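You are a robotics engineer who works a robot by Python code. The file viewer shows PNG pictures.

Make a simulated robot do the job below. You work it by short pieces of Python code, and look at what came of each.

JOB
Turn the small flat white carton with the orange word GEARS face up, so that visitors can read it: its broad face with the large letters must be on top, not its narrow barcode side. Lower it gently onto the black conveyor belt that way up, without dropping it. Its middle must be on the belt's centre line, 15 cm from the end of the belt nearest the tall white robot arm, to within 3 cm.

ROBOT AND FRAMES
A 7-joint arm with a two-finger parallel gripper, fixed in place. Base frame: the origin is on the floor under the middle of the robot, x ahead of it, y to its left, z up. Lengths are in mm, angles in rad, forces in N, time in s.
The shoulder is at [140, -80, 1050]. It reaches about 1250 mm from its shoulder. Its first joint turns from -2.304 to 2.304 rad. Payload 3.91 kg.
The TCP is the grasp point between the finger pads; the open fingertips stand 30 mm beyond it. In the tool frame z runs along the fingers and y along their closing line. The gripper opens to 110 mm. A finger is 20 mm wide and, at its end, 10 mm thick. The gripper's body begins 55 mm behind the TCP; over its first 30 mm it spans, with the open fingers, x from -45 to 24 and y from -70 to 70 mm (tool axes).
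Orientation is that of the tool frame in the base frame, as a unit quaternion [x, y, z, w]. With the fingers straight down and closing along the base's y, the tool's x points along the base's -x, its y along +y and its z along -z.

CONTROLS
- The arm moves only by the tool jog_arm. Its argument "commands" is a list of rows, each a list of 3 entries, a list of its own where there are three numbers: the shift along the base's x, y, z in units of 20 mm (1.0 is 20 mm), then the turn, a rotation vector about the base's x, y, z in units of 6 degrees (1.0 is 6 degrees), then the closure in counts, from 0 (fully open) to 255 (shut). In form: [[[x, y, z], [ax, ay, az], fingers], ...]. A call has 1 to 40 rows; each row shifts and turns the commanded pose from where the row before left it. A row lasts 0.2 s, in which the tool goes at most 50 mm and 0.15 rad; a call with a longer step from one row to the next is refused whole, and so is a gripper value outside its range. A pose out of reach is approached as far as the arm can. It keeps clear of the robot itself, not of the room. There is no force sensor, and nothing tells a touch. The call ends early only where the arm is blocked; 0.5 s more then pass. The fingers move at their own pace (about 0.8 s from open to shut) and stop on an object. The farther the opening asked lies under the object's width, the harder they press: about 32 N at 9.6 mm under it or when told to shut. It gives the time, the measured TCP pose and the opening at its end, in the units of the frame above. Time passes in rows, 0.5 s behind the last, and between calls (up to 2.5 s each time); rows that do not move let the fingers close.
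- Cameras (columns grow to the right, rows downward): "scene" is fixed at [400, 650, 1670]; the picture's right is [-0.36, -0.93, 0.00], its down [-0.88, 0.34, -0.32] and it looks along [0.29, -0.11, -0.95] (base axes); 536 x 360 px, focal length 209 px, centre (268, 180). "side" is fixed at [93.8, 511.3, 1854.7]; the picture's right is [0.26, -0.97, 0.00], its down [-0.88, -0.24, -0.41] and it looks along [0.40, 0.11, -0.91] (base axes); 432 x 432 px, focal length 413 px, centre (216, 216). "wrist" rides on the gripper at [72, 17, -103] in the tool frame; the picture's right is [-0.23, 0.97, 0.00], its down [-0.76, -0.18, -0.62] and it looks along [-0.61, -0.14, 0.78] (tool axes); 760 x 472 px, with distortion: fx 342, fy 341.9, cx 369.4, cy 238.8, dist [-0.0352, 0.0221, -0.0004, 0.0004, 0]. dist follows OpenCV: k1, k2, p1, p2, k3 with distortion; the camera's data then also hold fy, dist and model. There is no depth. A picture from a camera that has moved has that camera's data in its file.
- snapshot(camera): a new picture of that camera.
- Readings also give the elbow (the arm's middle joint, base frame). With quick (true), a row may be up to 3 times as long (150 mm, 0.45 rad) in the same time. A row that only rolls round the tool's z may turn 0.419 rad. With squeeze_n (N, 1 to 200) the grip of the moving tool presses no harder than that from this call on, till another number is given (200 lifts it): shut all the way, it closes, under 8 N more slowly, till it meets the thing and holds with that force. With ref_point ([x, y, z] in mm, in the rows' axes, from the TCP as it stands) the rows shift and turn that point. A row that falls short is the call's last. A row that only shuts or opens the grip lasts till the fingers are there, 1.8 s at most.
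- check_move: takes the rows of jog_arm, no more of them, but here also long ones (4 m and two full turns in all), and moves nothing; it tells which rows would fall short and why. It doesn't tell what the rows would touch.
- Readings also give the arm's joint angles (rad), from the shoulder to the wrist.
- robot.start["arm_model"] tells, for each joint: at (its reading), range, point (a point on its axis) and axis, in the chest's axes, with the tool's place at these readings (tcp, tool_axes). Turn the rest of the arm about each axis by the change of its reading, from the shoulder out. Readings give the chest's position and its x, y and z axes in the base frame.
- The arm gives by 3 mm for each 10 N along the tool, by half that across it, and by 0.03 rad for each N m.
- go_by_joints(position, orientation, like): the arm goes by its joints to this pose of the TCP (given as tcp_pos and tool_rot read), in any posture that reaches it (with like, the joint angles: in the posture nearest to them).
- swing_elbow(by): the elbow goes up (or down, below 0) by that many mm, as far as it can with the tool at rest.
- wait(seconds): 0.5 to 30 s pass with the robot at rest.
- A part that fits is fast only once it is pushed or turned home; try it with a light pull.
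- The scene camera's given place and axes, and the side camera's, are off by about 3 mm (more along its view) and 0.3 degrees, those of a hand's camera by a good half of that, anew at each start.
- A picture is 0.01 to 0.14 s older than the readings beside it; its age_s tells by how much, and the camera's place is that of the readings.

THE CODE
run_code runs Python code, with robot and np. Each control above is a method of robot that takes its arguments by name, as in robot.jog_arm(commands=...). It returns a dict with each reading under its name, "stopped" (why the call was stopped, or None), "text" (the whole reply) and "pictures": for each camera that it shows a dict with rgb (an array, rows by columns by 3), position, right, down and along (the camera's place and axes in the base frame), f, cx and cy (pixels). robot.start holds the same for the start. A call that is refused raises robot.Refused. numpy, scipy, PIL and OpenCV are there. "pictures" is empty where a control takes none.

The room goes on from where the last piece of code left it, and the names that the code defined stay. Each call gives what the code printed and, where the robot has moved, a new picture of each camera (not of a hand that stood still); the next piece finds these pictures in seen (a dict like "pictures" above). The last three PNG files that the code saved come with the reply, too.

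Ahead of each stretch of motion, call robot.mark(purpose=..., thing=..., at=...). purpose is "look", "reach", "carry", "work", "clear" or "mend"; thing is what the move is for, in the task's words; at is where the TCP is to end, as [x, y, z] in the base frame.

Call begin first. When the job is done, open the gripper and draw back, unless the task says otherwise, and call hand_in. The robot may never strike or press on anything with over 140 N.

Request:
begin()

```text
The code runs in /workdir/runs/start0.
time: 0.0
tcp_pos: [607.5, 337.1, 1264.2]
tool_rot: [0.0, 1.0, 0.0, -0.001]
gripper_width: 109.9
joint angles: [-0.716, 0.173, 0.016, 1.702, -0.003, 1.269, 0.731]
elbow: [241.7, 11.1, 1575.3]
chest position: [138.9, 0.2, 1049.3]
chest axes: [[1.0, 0.0, 0.0], [0.0, 1.0, 0.0], [0.0, 0.0, 1.0]]
at 0 s; pictures: scene, wrist, side
```

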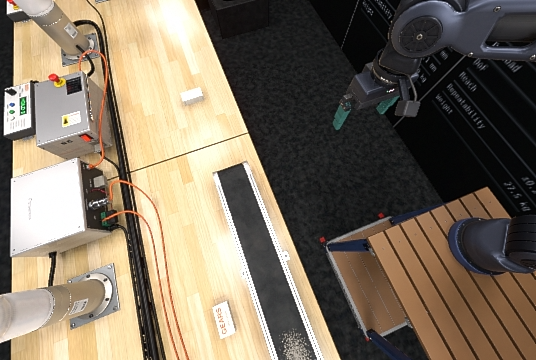

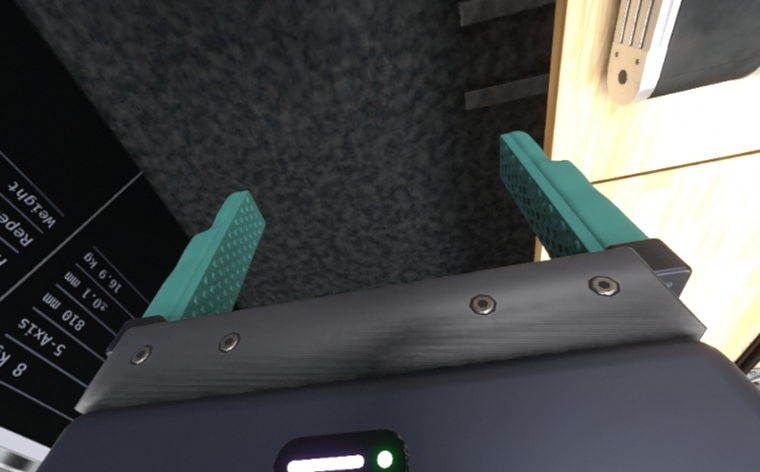

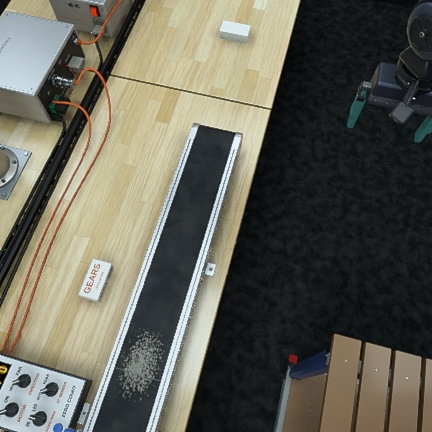

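```python
from PIL import Image
import pprint
st=robot.start
for k,v in st.items():
    if k!='pictures': print(k, v)
for c,p in st['pictures'].items():
    print(c,{k:v for k,v in p.items() if k!='rgb'},p['rgb'].shape)
P=st['pictures']
Image.fromarray(P['scene']['rgb']).resize((536*3,360*3),Image.LANCZOS).save('scene.png')
Image.fromarray(P['side']['rgb']).resize((432*3,432*3),Image.LANCZOS).save('side.png')
```

```text
stopped None
text time: 0.0
tcp_pos: [607.5, 337.1, 1264.2]
tool_rot: [0.0, 1.0, 0.0, -0.001]
gripper_width: 109.9
joint angles: [-0.716, 0.173, 0.016, 1.702, -0.003, 1.269, 0.731]
elbow: [241.7, 11.1, 1575.3]
chest position: [138.9, 0.2, 1049.3]
chest axes: [[1.0, 0.0, 0.0], [0.0, 1.0, 0.0], [0.0, 0.0, 1.0]]
time 0.0
tcp_pos [607.5, 337.1, 1264.2]
tool_rot [0.0, 1.0, 0.0, -0.001]
gripper_width 109.9
joint angles [-0.716, 0.173, 0.016, 1.702, -0.003, 1.269, 0.731]
elbow [241.7, 11.1, 1575.3]
chest position [138.9, 0.2, 1049.3]
chest axes [[1.0, 0.0, 0.0], [0.0, 1.0, 0.0], [0.0, 0.0, 1.0]]
arm_model {'at': [-0.71506, 0.17226, 0.01606, 1.70117, -0.00297, 1.26816, 0.73182], 'range': [[-2.25147, 2.25147], [-1.46608, 2.05949], [-2.56563, 2.56563], [0.03491, 2.56563], [-2.86234, 2.86234], [-2.00713, 2.00713], [-3.00197, 3.00197]], 'point': [[0.0, -80.0, -169.8], [-0.1, -80.0, 0.2], [20.9, -61.8, 160.0], [102.6, 10.1, 525.4], [226.0, 120.8, 520.3], [467.1, 337.3, 419.1], [467.1, 337.3, 349.1]], 'axis': [[0.0, 0.0, -1.0], [-0.6557, 0.7551, 0.0], [0.1294, 0.1124, 0.9852], [-0.6675, 0.7446, 0.0027], [0.7102, 0.6378, -0.2981], [-0.6682, 0.744, -0.0001], [0.0001, -0.0001, -1.0]], 'slides': [False, False, False, False, False, False, False], 'tcp': [467.1, 337.2, 214.1], 'tool_axes': [[-1.0, 0.0001, -0.0001], [0.0001, 1.0, -0.0001], [0.0001, -0.0001, -1.0]]}
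scene {'position': array([ 400.,  650., 1670.]), 'right': array([-0.3634, -0.9316,  0.    ]), 'down': array([-0.8841,  0.3449, -0.3154]), 'along': array([ 0.2939, -0.1146, -0.9489]), 'f': 208.9, 'cx': 268.0, 'cy': 180.0, 'age_s': 0.087} (360, 536, 3)
wrist {'position': array([ 534.4,  354.9, 1365.8]), 'right': array([2.263e-01, 9.740e-01, 5.000e-04]), 'down': array([ 0.7623, -0.1774,  0.6225]), 'along': array([ 0.6064, -0.1405, -0.7827]), 'f': 342.0, 'cx': 369.4, 'cy': 238.8, 'fy': 341.9, 'dist': array([-0.0352,  0.0221, -0.0004,  0.0004,  0.    ]), 'model': 'radial', 'age_s': 0.081} (472, 760, 3)
side {'position': array([  93.8,  511.3, 1854.7]), 'right': array([ 0.2597, -0.9657,  0.    ]), 'down': array([-0.8805, -0.2367, -0.4107]), 'along': array([ 0.3966,  0.1066, -0.9118]), 'f': 412.9, 'cx': 216.0, 'cy': 216.0, 'age_s': 0.1} (432, 432, 3)
at 0 s; pictures: scene.png, side.png
```

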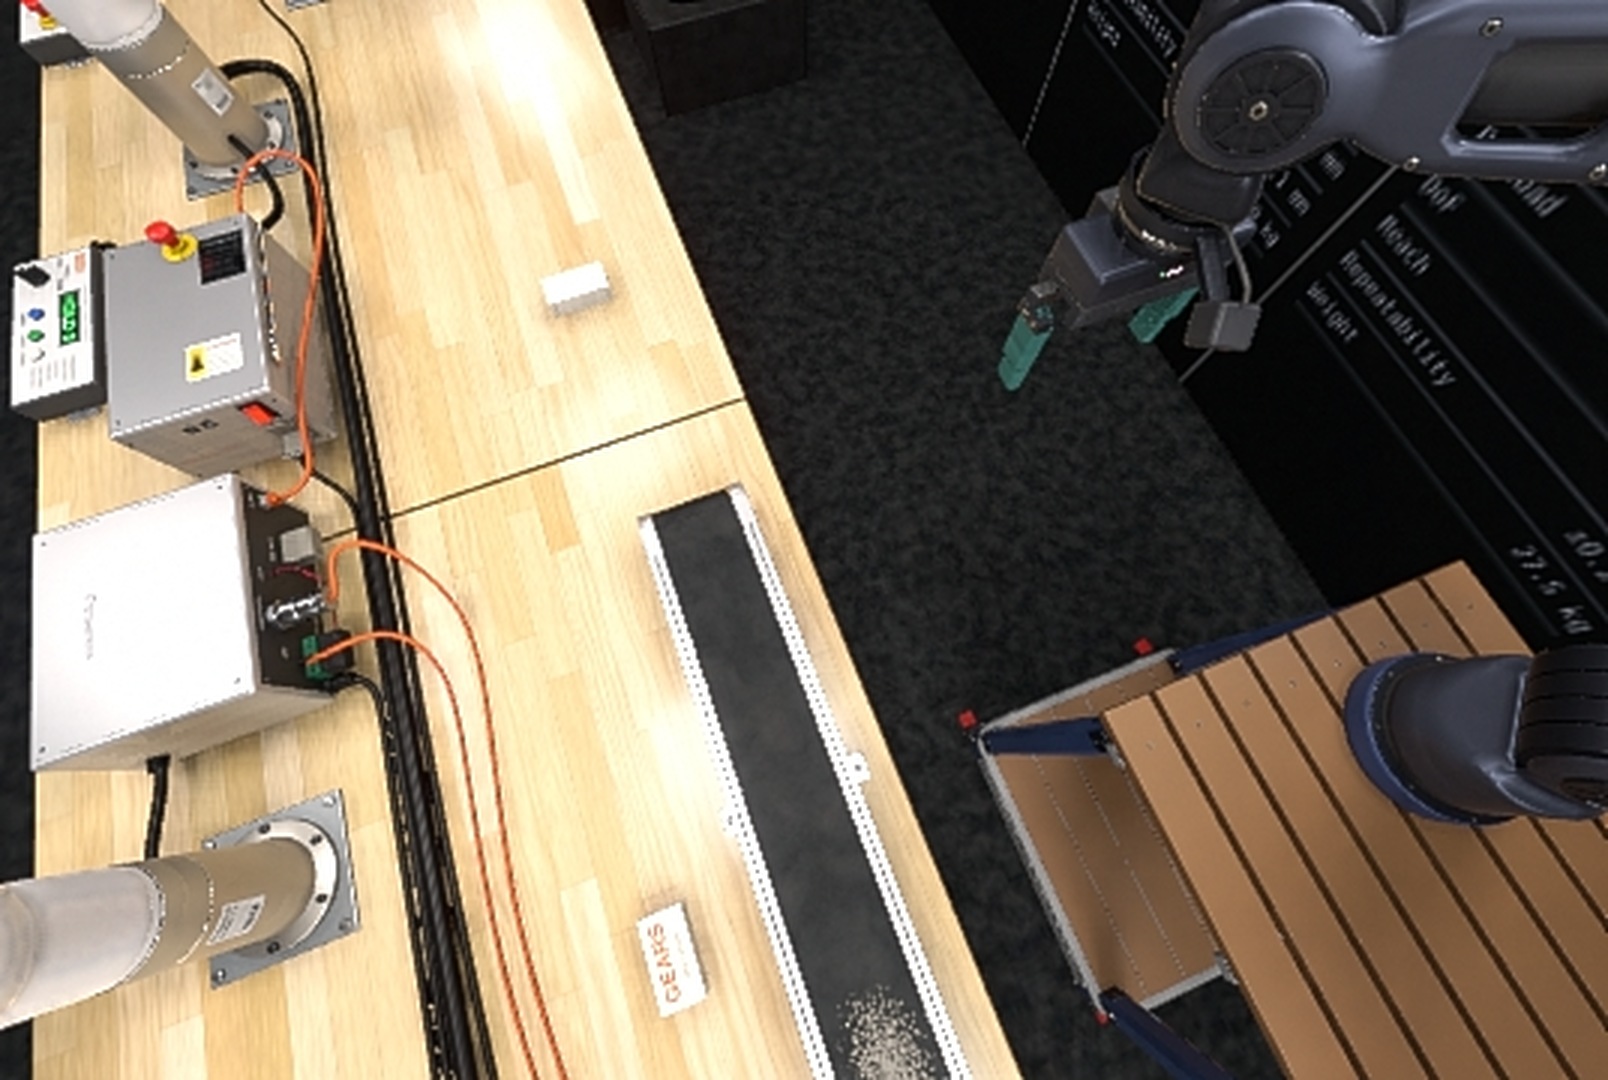

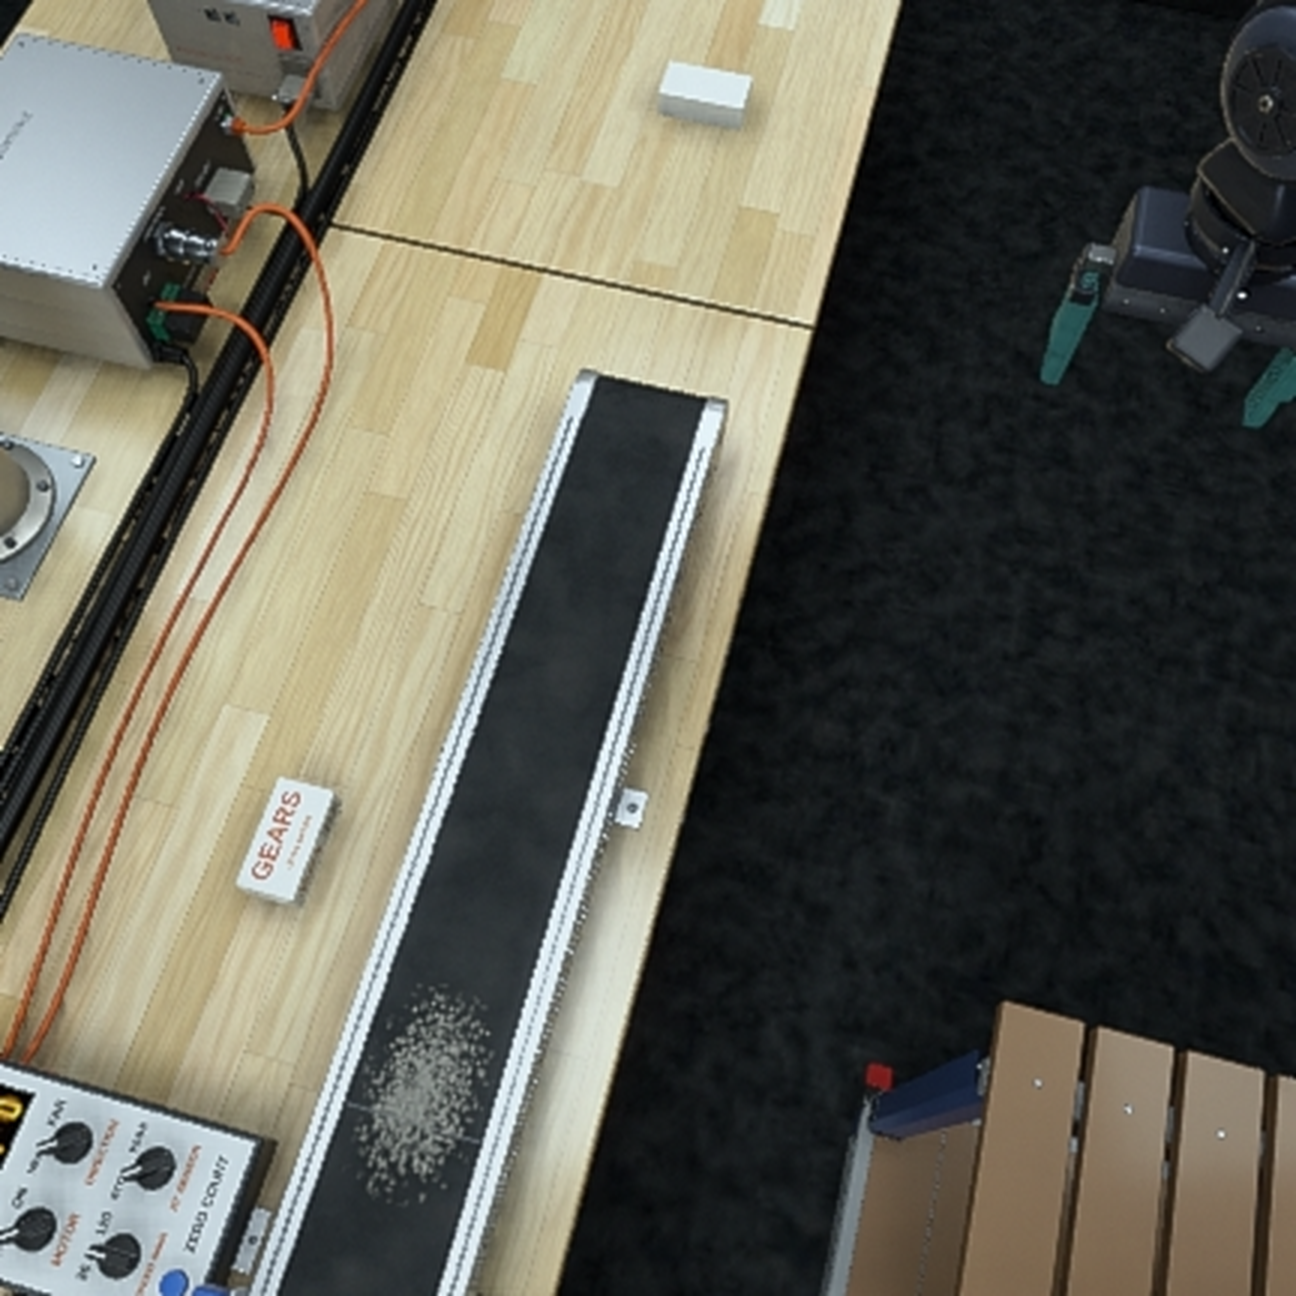

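```python
import cv2
def snap(c):
    return robot.snapshot(camera=c)['pictures'][c]
def avg(c,n=8):
    ims=[snap(c) for _ in range(n)]
    p=dict(ims[0]); p['rgb']=np.mean([i['rgb'].astype(float) for i in ims],0).round().astype(np.uint8)
    return p
S0=avg('scene'); D0=avg('side')
def crop(p,x0,y0,x1,y1,s,interp=Image.BICUBIC):
    return Image.fromarray(p['rgb'][y0:y1,x0:x1]).resize(((x1-x0)*s,(y1-y0)*s),interp)
def side_by(ims,name):
    W=sum(i.width for i in ims);H=max(i.height for i in ims)
    o=Image.new('RGB',(W,H));x=0
    for i in ims:o.paste(i,(x,0));x+=i.width
    o.save(name)
side_by([crop(S0,200,290,250,350,14),crop(D0,70,250,120,310,14)],'a.png')
side_by([crop(S0,170,75,215,115,16),crop(D0,212,10,257,50,16)],'b.png')
```

```text
at 0 s; pictures: a.png, b.png
```

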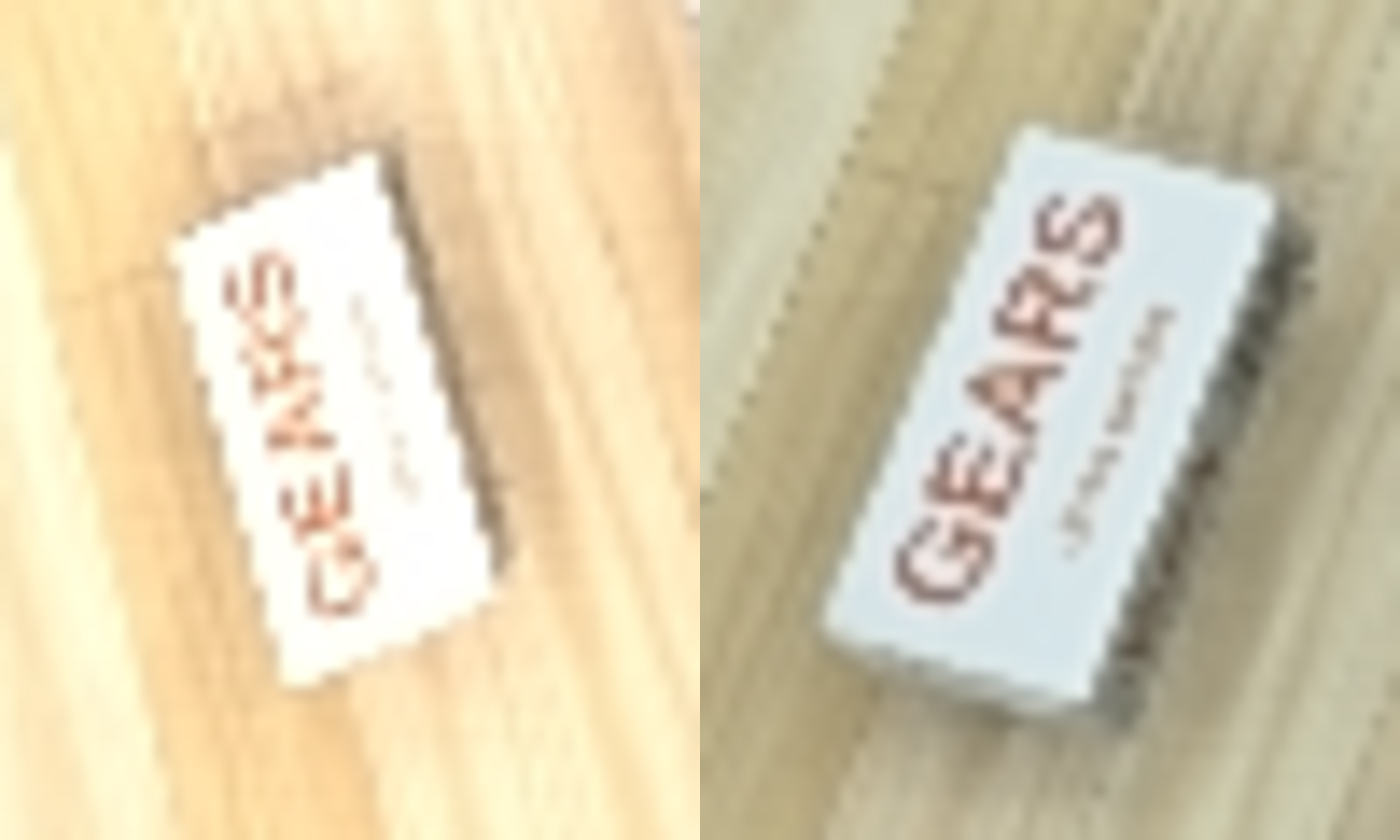

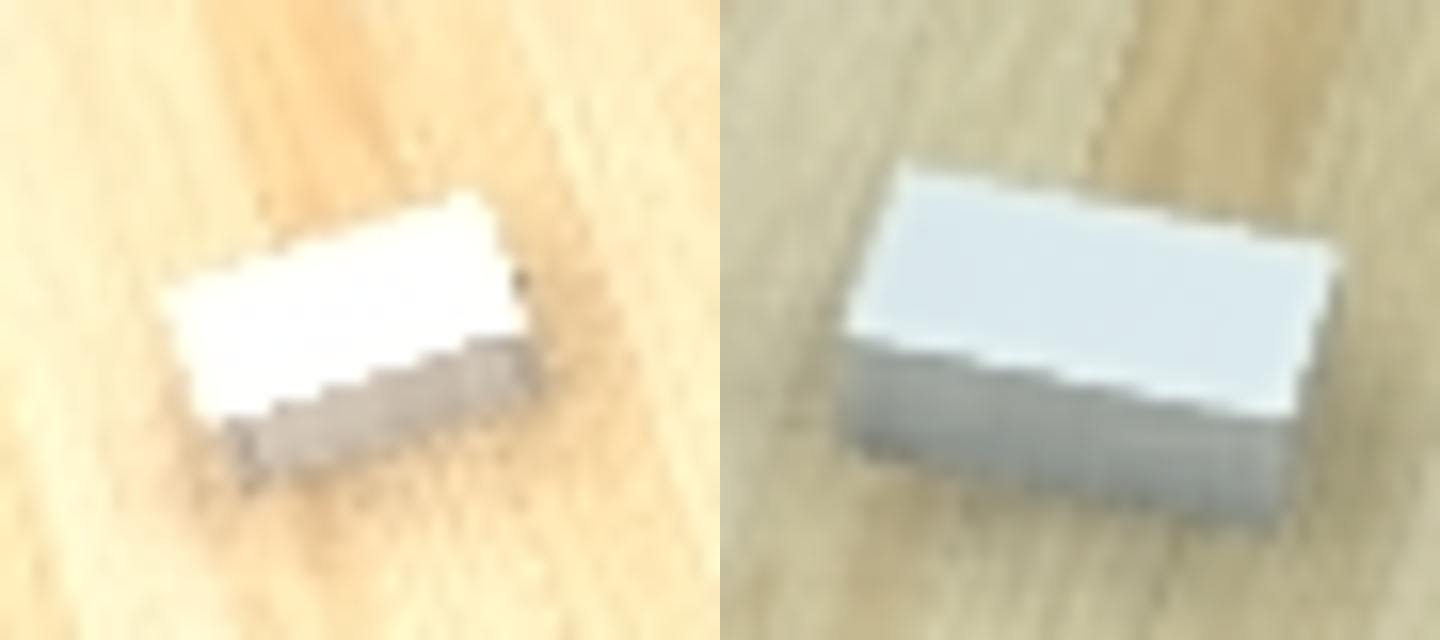

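```python
def ray(p,u,v):
    if 'dist' in p:
        K=np.array([[p['f'],0,p['cx']],[0,p['fy'],p['cy']],[0,0,1]])
        x,y=cv2.undistortPoints(np.array([[[u,v]]],float),K,np.array(p['dist']))[0,0]
    else:
        x=(u-p['cx'])/p['f'];y=(v-p['cy'])/p['f']
    d=p['along']+x*p['right']+y*p['down']
    return np.array(p['position'],float),d/np.linalg.norm(d)
def tri(*obs):
    A=np.zeros((3,3));b=np.zeros(3);R=[]
    for p,u,v in obs:
        o,d=ray(p,u,v);M=np.eye(3)-np.outer(d,d);A+=M;b+=M@o;R.append((o,M))
    X=np.linalg.solve(A,b)
    return X.round(1),[round(float(np.linalg.norm(M@(X-o))),1) for o,M in R]
def onz(p,u,v,z):
    o,d=ray(p,u,v);return o+d*(z-o[2])/d[2]
def proj(p,X):
    X=np.atleast_2d(X)-p['position']
    c=np.stack([X@p['right'],X@p['down'],X@p['along']],1)
    if 'dist' in p:
        K=np.array([[p['f'],0,p['cx']],[0,p['fy'],p['cy']],[0,0,1]])
        return cv2.projectPoints(c,np.zeros(3),np.zeros(3),K,np.array(p['dist']))[0][:,0]
    return np.stack([p['cx']+p['f']*c[:,0]/c[:,2],p['cy']+p['f']*c[:,1]/c[:,2]],1)
# pixel coordinates with edge convention (pixel centre at +0.5)
sc=[(168,243),(378,146),(503,592),(286,694)]
sd=[(1022,122),(1280,190),(1090,706),(820,632)]
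for a,b in zip(sc,sd):
    print(tri((S0,200+a[0]/14,290+a[1]/14),(D0,70+(b[0]-700)/14,250+b[1]/14)))
print('other')
sc=[(160,290),(478,187),(530,332),(205,425)]
sd=[(900,160),(1340,245),(1298,415),(843,335)]
for a,b in zip(sc,sd):
    print(tri((S0,170+a[0]/16,75+a[1]/16),(D0,212+(b[0]-720)/16,10+b[1]/16)))
print('table seam', tri((S0,746/3,399/3),(D0,814/3,327/3)))
print('belt', tri((S0,652/3,516/3),(D0,597/3,373/3)), tri((S0,727/3,490/3),(D0,706/3,398/3)))
print('bracket',tri((S0,859/3,768/3),(D0,632/3,808/3)))
side_by([crop(S0,200,150,270,210,10),crop(D0,180,110,255,170,10)],'a.png')
```

```text
(array([308.3, 863. , 955.5]), [3.2, 3.2])
(array([309. , 817.5, 953.5]), [1.8, 1.8])
(array([221.9, 816.9, 954.1]), [3.0, 3.0])
(array([221.6, 862.9, 955.1]), [3.9, 3.9])
other
(array([1101.9,  762.9,  969.1]), [3.6, 3.6])
(array([1111.7,  679.3,  960.9]), [2.8, 2.8])
(array([1057.5,  677.2,  967.9]), [5.1, 5.1])
(array([1059.1,  762.7,  966.4]), [3.5, 3.5])
table seam (array([844.8, 558.1, 933.5]), [3.9, 3.9])
belt (array([ 697. ,  718.9, 1002.4]), [1.2, 1.2]) (array([702. , 627.2, 992.2]), [3.0, 3.0])
bracket (array([359.8, 598.4, 932.5]), [2.7, 2.7])
at 0 s; pictures: a.png
```

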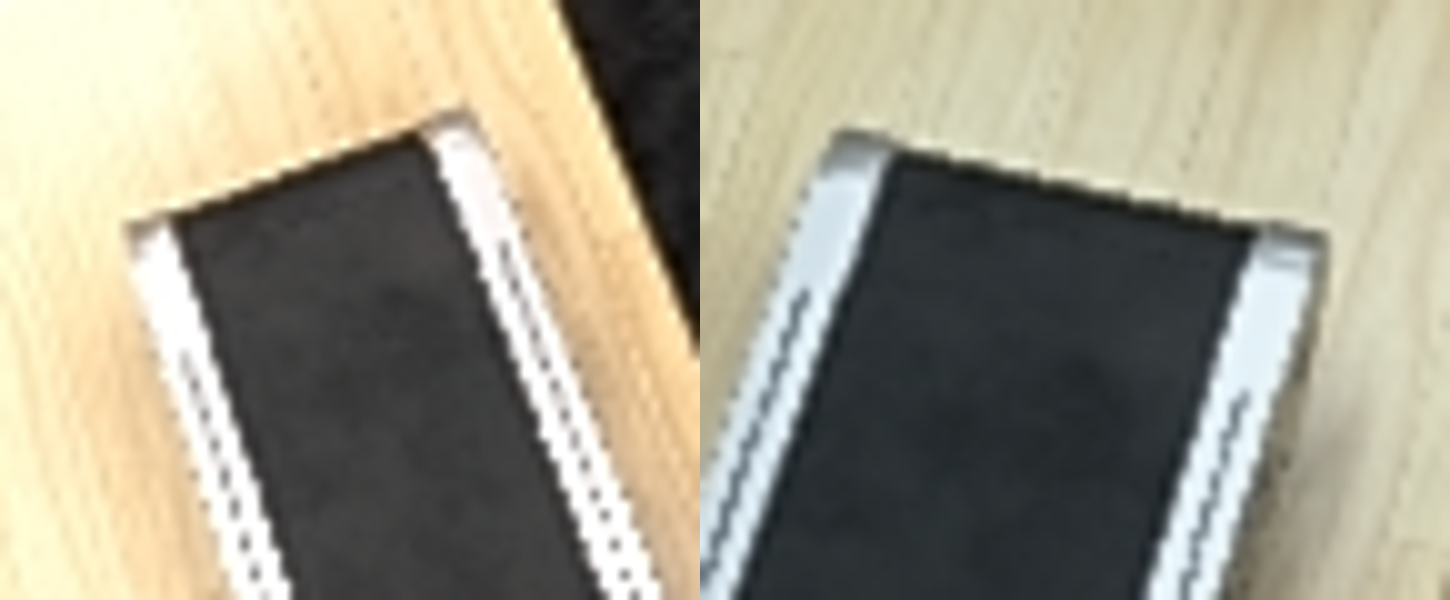

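```python
def ortho(p,z,xr,yr,s):
    # image: rows = -x (x up), cols = -y (y left)
    xs=np.arange(xr[1],xr[0],-s); ys=np.arange(yr[1],yr[0],-s)
    X,Y=np.meshgrid(xs,ys,indexing='ij')
    pts=np.stack([X.ravel(),Y.ravel(),np.full(X.size,z)],1).astype(float)
    uv=proj(p,pts).astype(np.float32)
    if 'dist' not in p: uv-=0.5
    dep=(pts-p['position'])@p['along']
    uv[dep<10]=-10
    return cv2.remap(p['rgb'],uv[:,0].reshape(X.shape),uv[:,1].reshape(X.shape),cv2.INTER_CUBIC)
def grid(im,xr,yr,s,step=100):
    im=im.copy()
    for x in range(int(np.ceil(xr[0]/step))*step,xr[1],step):
        r=int((xr[1]-x)/s); cv2.line(im,(0,r),(12,r),(255,0,0),1); cv2.putText(im,str(x),(14,r+4),0,0.4,(255,0,0),1)
    for y in range(int(np.ceil(yr[0]/step))*step,yr[1],step):
        c=int((yr[1]-y)/s); cv2.line(im,(c,0),(c,12),(255,0,0),1); cv2.putText(im,str(y),(c-12,24),0,0.4,(255,0,0),1)
    return im
xr=(-200,2000);yr=(400,1700)
side_by([Image.fromarray(grid(ortho(p,930,xr,yr,2),xr,yr,2)) for p in (S0,D0)],'a.png')
side_by([crop(S0,0,0,140,130,6),crop(S0,0,240,140,360,6)],'b.png')
side_by([crop(D0,0,330,200,432,7)],'c.png')
```

```text
at 0 s; pictures: a.png, b.png, c.png
```

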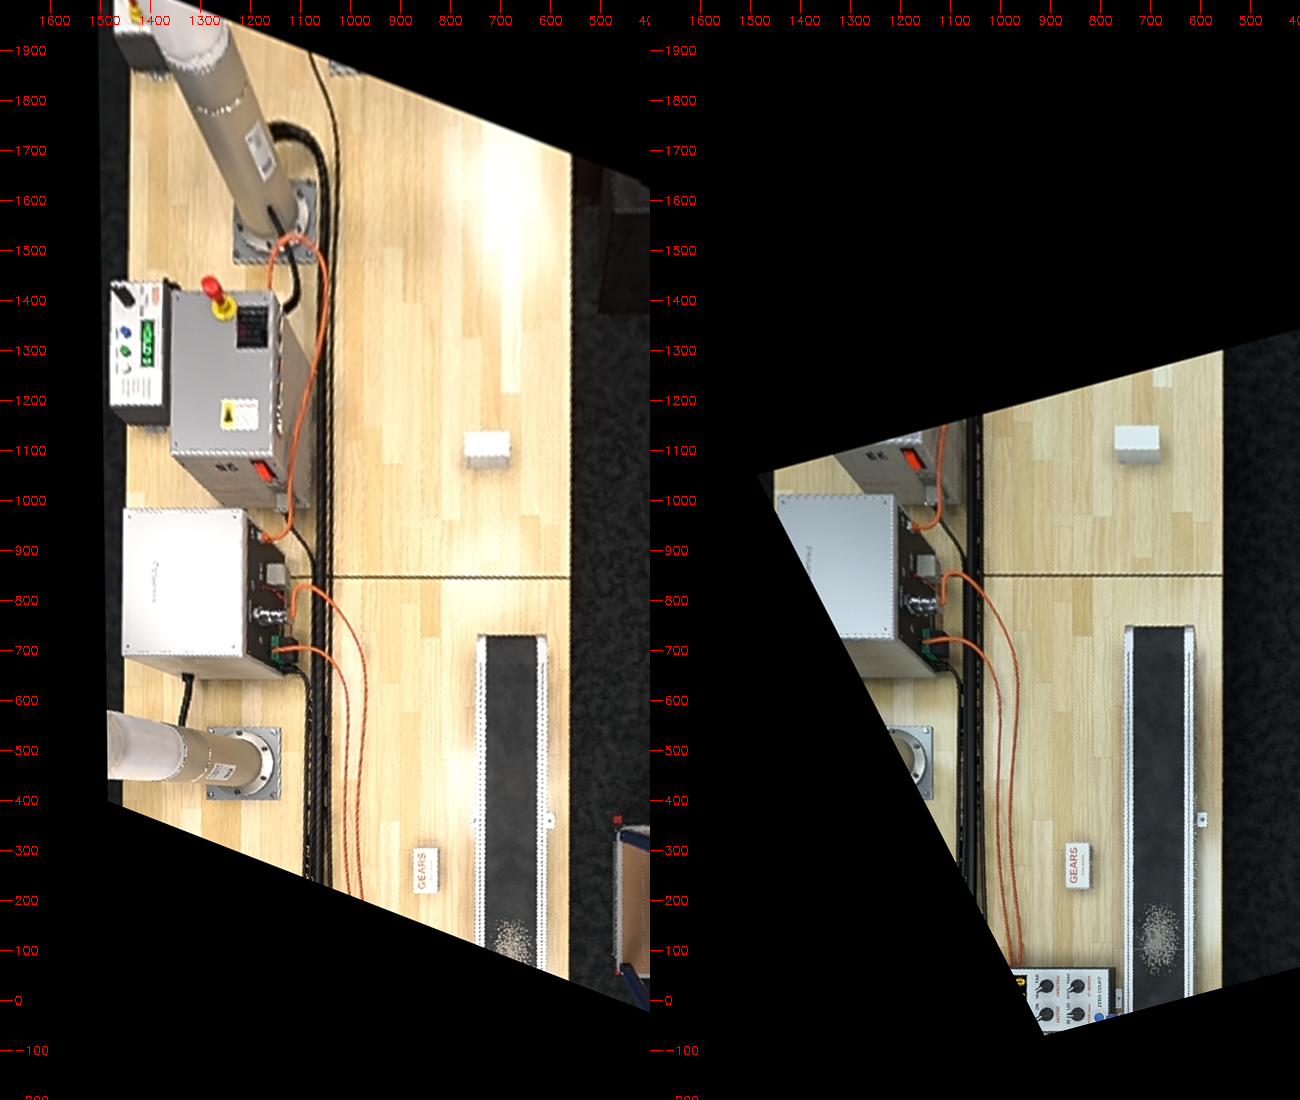

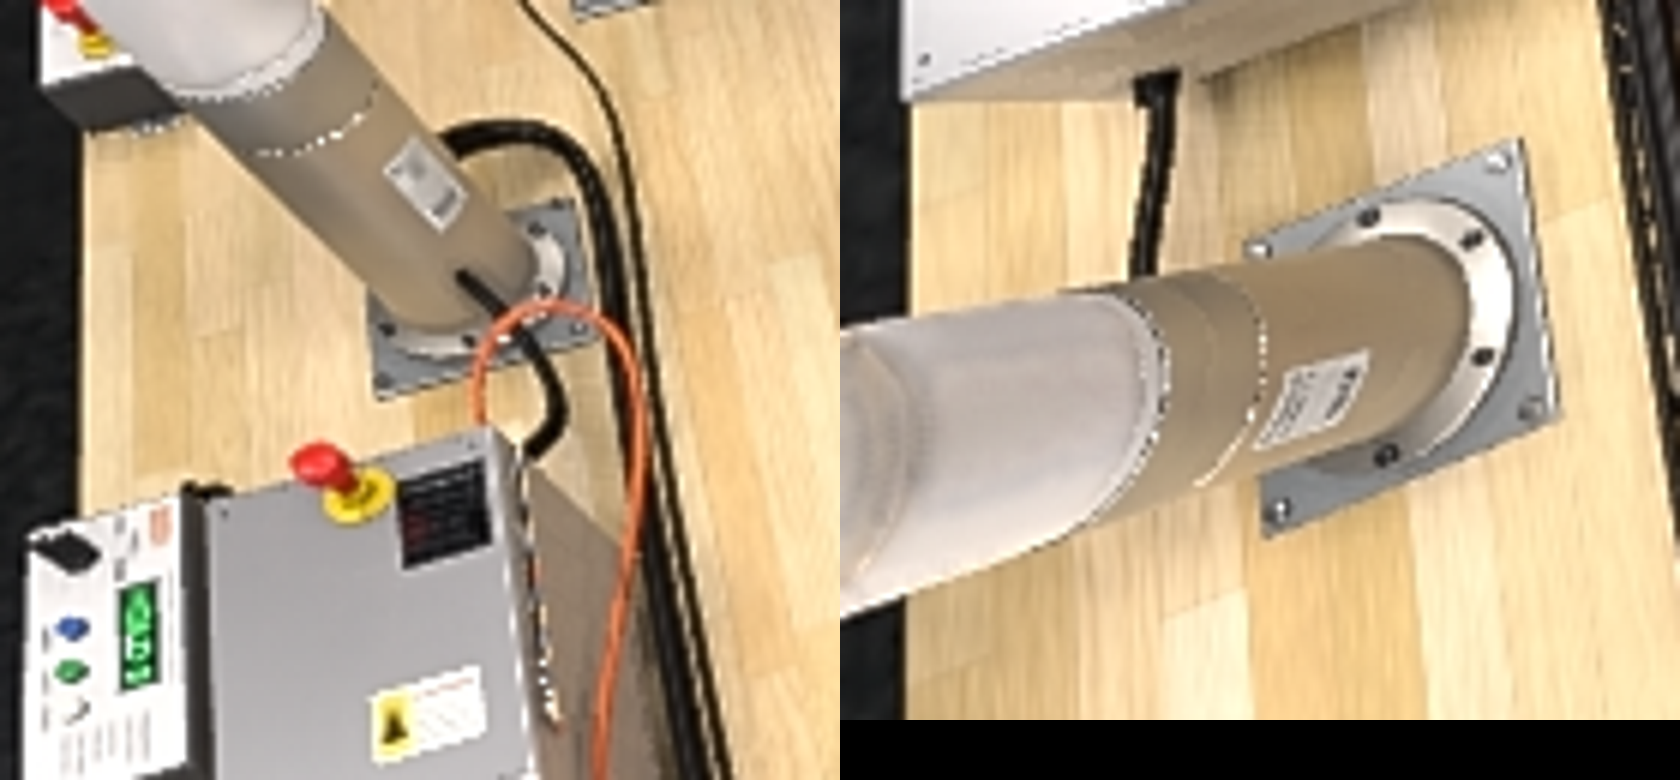

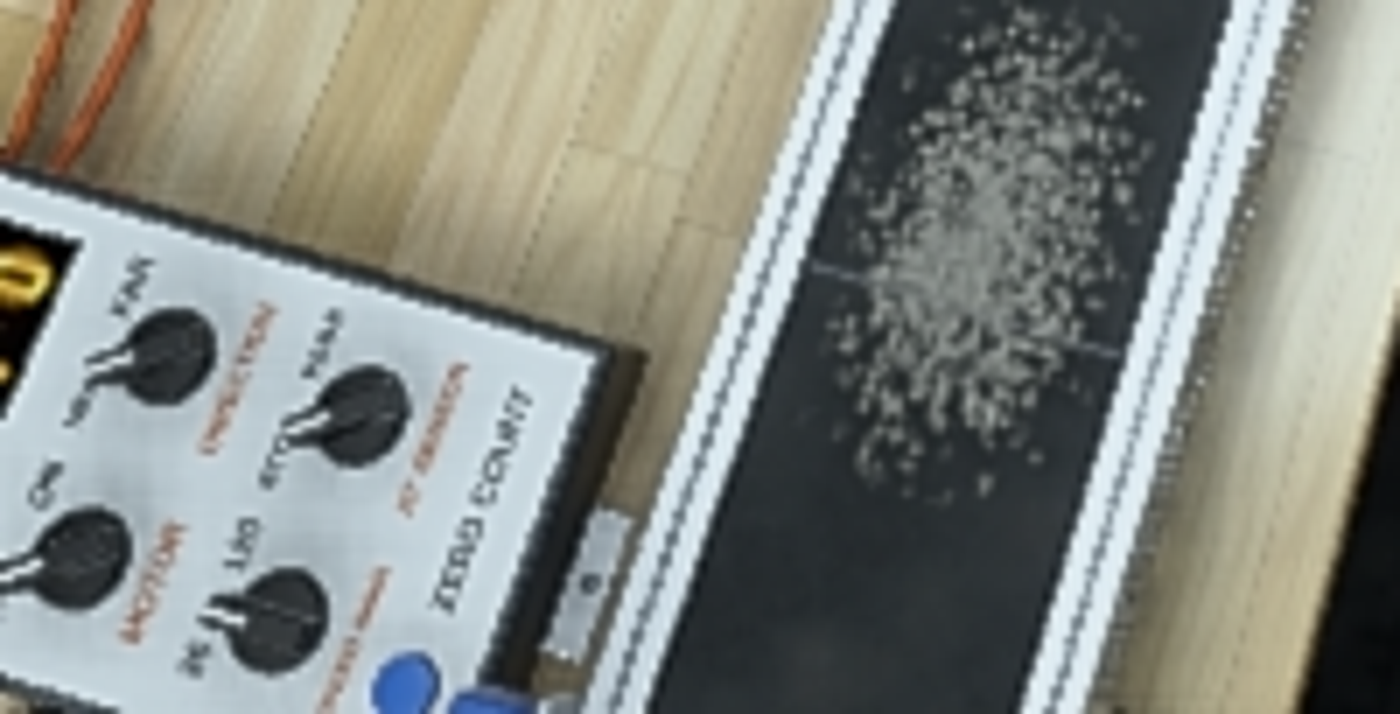

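```python
from scipy.spatial.transform import Rotation as Rot
from scipy.interpolate import CubicSpline
W0=P['wrist']
def path_rows(pts,g0,g1,vmax=42,rot=(0,0,0),n=None,smooth=True):
    pts=np.array(pts,float)
    if len(pts)>2 and smooth:   # Bezier through control points
        from scipy.special import comb
        t=np.linspace(0,1,400)[:,None];m=len(pts)-1
        C=sum(comb(m,i)*t**i*(1-t)**(m-i)*pts[i] for i in range(m+1))
    else:
        C=np.vstack([np.linspace(pts[i],pts[i+1],200) for i in range(len(pts)-1)])
    s=np.r_[0,np.cumsum(np.linalg.norm(np.diff(C,axis=0),axis=1))];L=s[-1]
    if n is None: n=max(3,int(np.ceil(L/vmax/0.75)))
    tt=(np.arange(n)+.5)/n
    w=np.minimum(1,np.minimum(tt,1-tt)/0.25); w=np.sin(w*np.pi/2)**1.5; u=np.r_[0,np.cumsum(w)]/w.sum()
    Q=np.stack([np.interp(u*L,s,C[:,k]) for k in range(3)],1)
    rows=[]
    for i in range(n):
        rows.append([list(map(float,(Q[i+1]-Q[i])/20)),list(map(float,np.array(rot)*(u[i+1]-u[i])/6)),int(round(g0+(g1-g0)*u[i+1]))])
    return rows
cmd=np.array(st['tcp_pos'],float)
hov=np.array([265,840,1060.])
rows=path_rows([cmd,[300,790,1200],hov],0,80)
print(len(rows),max(np.linalg.norm(r[0])*20 for r in rows))
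print(robot.check_move(commands=rows)['text'])
robot.mark(purpose='reach',thing='GEARS carton',at=[265,840,965])
r=robot.jog_arm(commands=rows);print(r['text']);cmd=hov.copy()
```

```text
21 40.335822403271806
every row is in reach
time: 5.0
tcp_pos: [264.2, 841.5, 1059.1]
tool_rot: [0.001, 1.0, 0.0, 0.002]
gripper_width: 74.9
joint angles: [-1.356, 0.864, 0.175, 1.012, -0.143, 1.274, 1.515]
elbow: [226.0, 350.1, 1367.0]
joints allow a turn about the tool's z of: [1.745, -4.887]
chest position: [138.8, 0.3, 1049.3]
chest axes: [[1.0, 0.0, 0.0], [0.0, 1.0, -0.0001], [0.0, 0.0001, 1.0]]
at 5 s; pictures: scene, wrist, side
```

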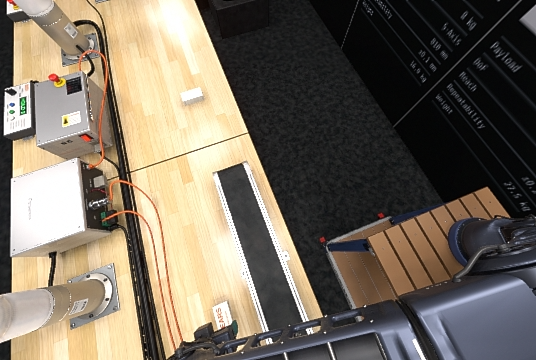

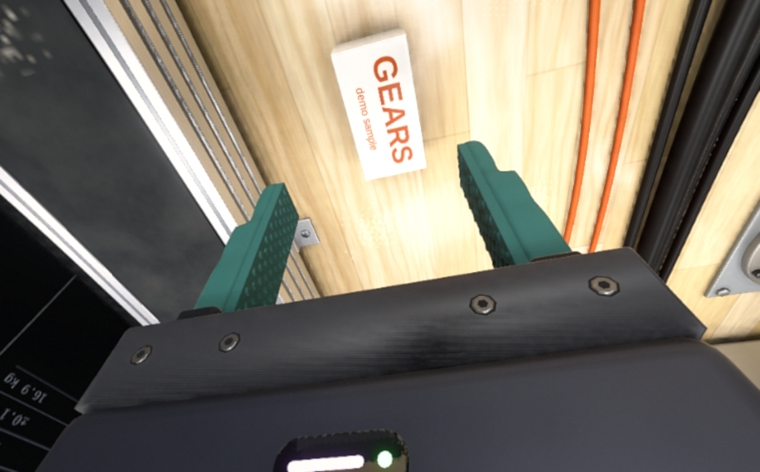

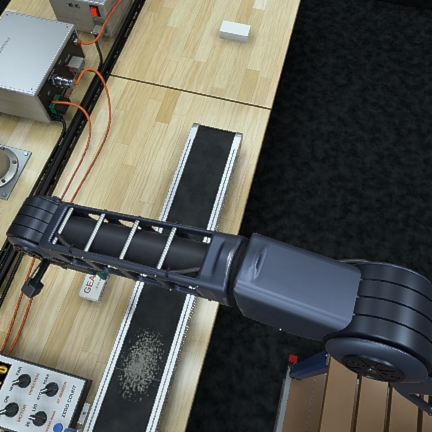

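```python
W1=avg('wrist',4)
print({k:v for k,v in W1.items() if k!='rgb'})
side_by([crop(W1,310,15,450,195,6),crop(W1,270,195,340,265,8)],'a.png')
side_by([crop(W0,530,0,760,200,6)],'b.png')
side_by([crop(W1,0,0,340,340,4)],'c.png')
```

```text
{'position': array([ 190.2,  857.3, 1162.2]), 'right': array([0.2294, 0.9733, 0.0015]), 'down': array([ 0.7585, -0.1797,  0.6264]), 'along': array([ 0.61  , -0.1425, -0.7795]), 'f': 342.0, 'cx': 369.4, 'cy': 238.8, 'fy': 341.9, 'dist': array([-0.0352,  0.0221, -0.0004,  0.0004,  0.    ]), 'model': 'radial', 'age_s': 0.081}
at 5 s; pictures: a.png, b.png, c.png
```

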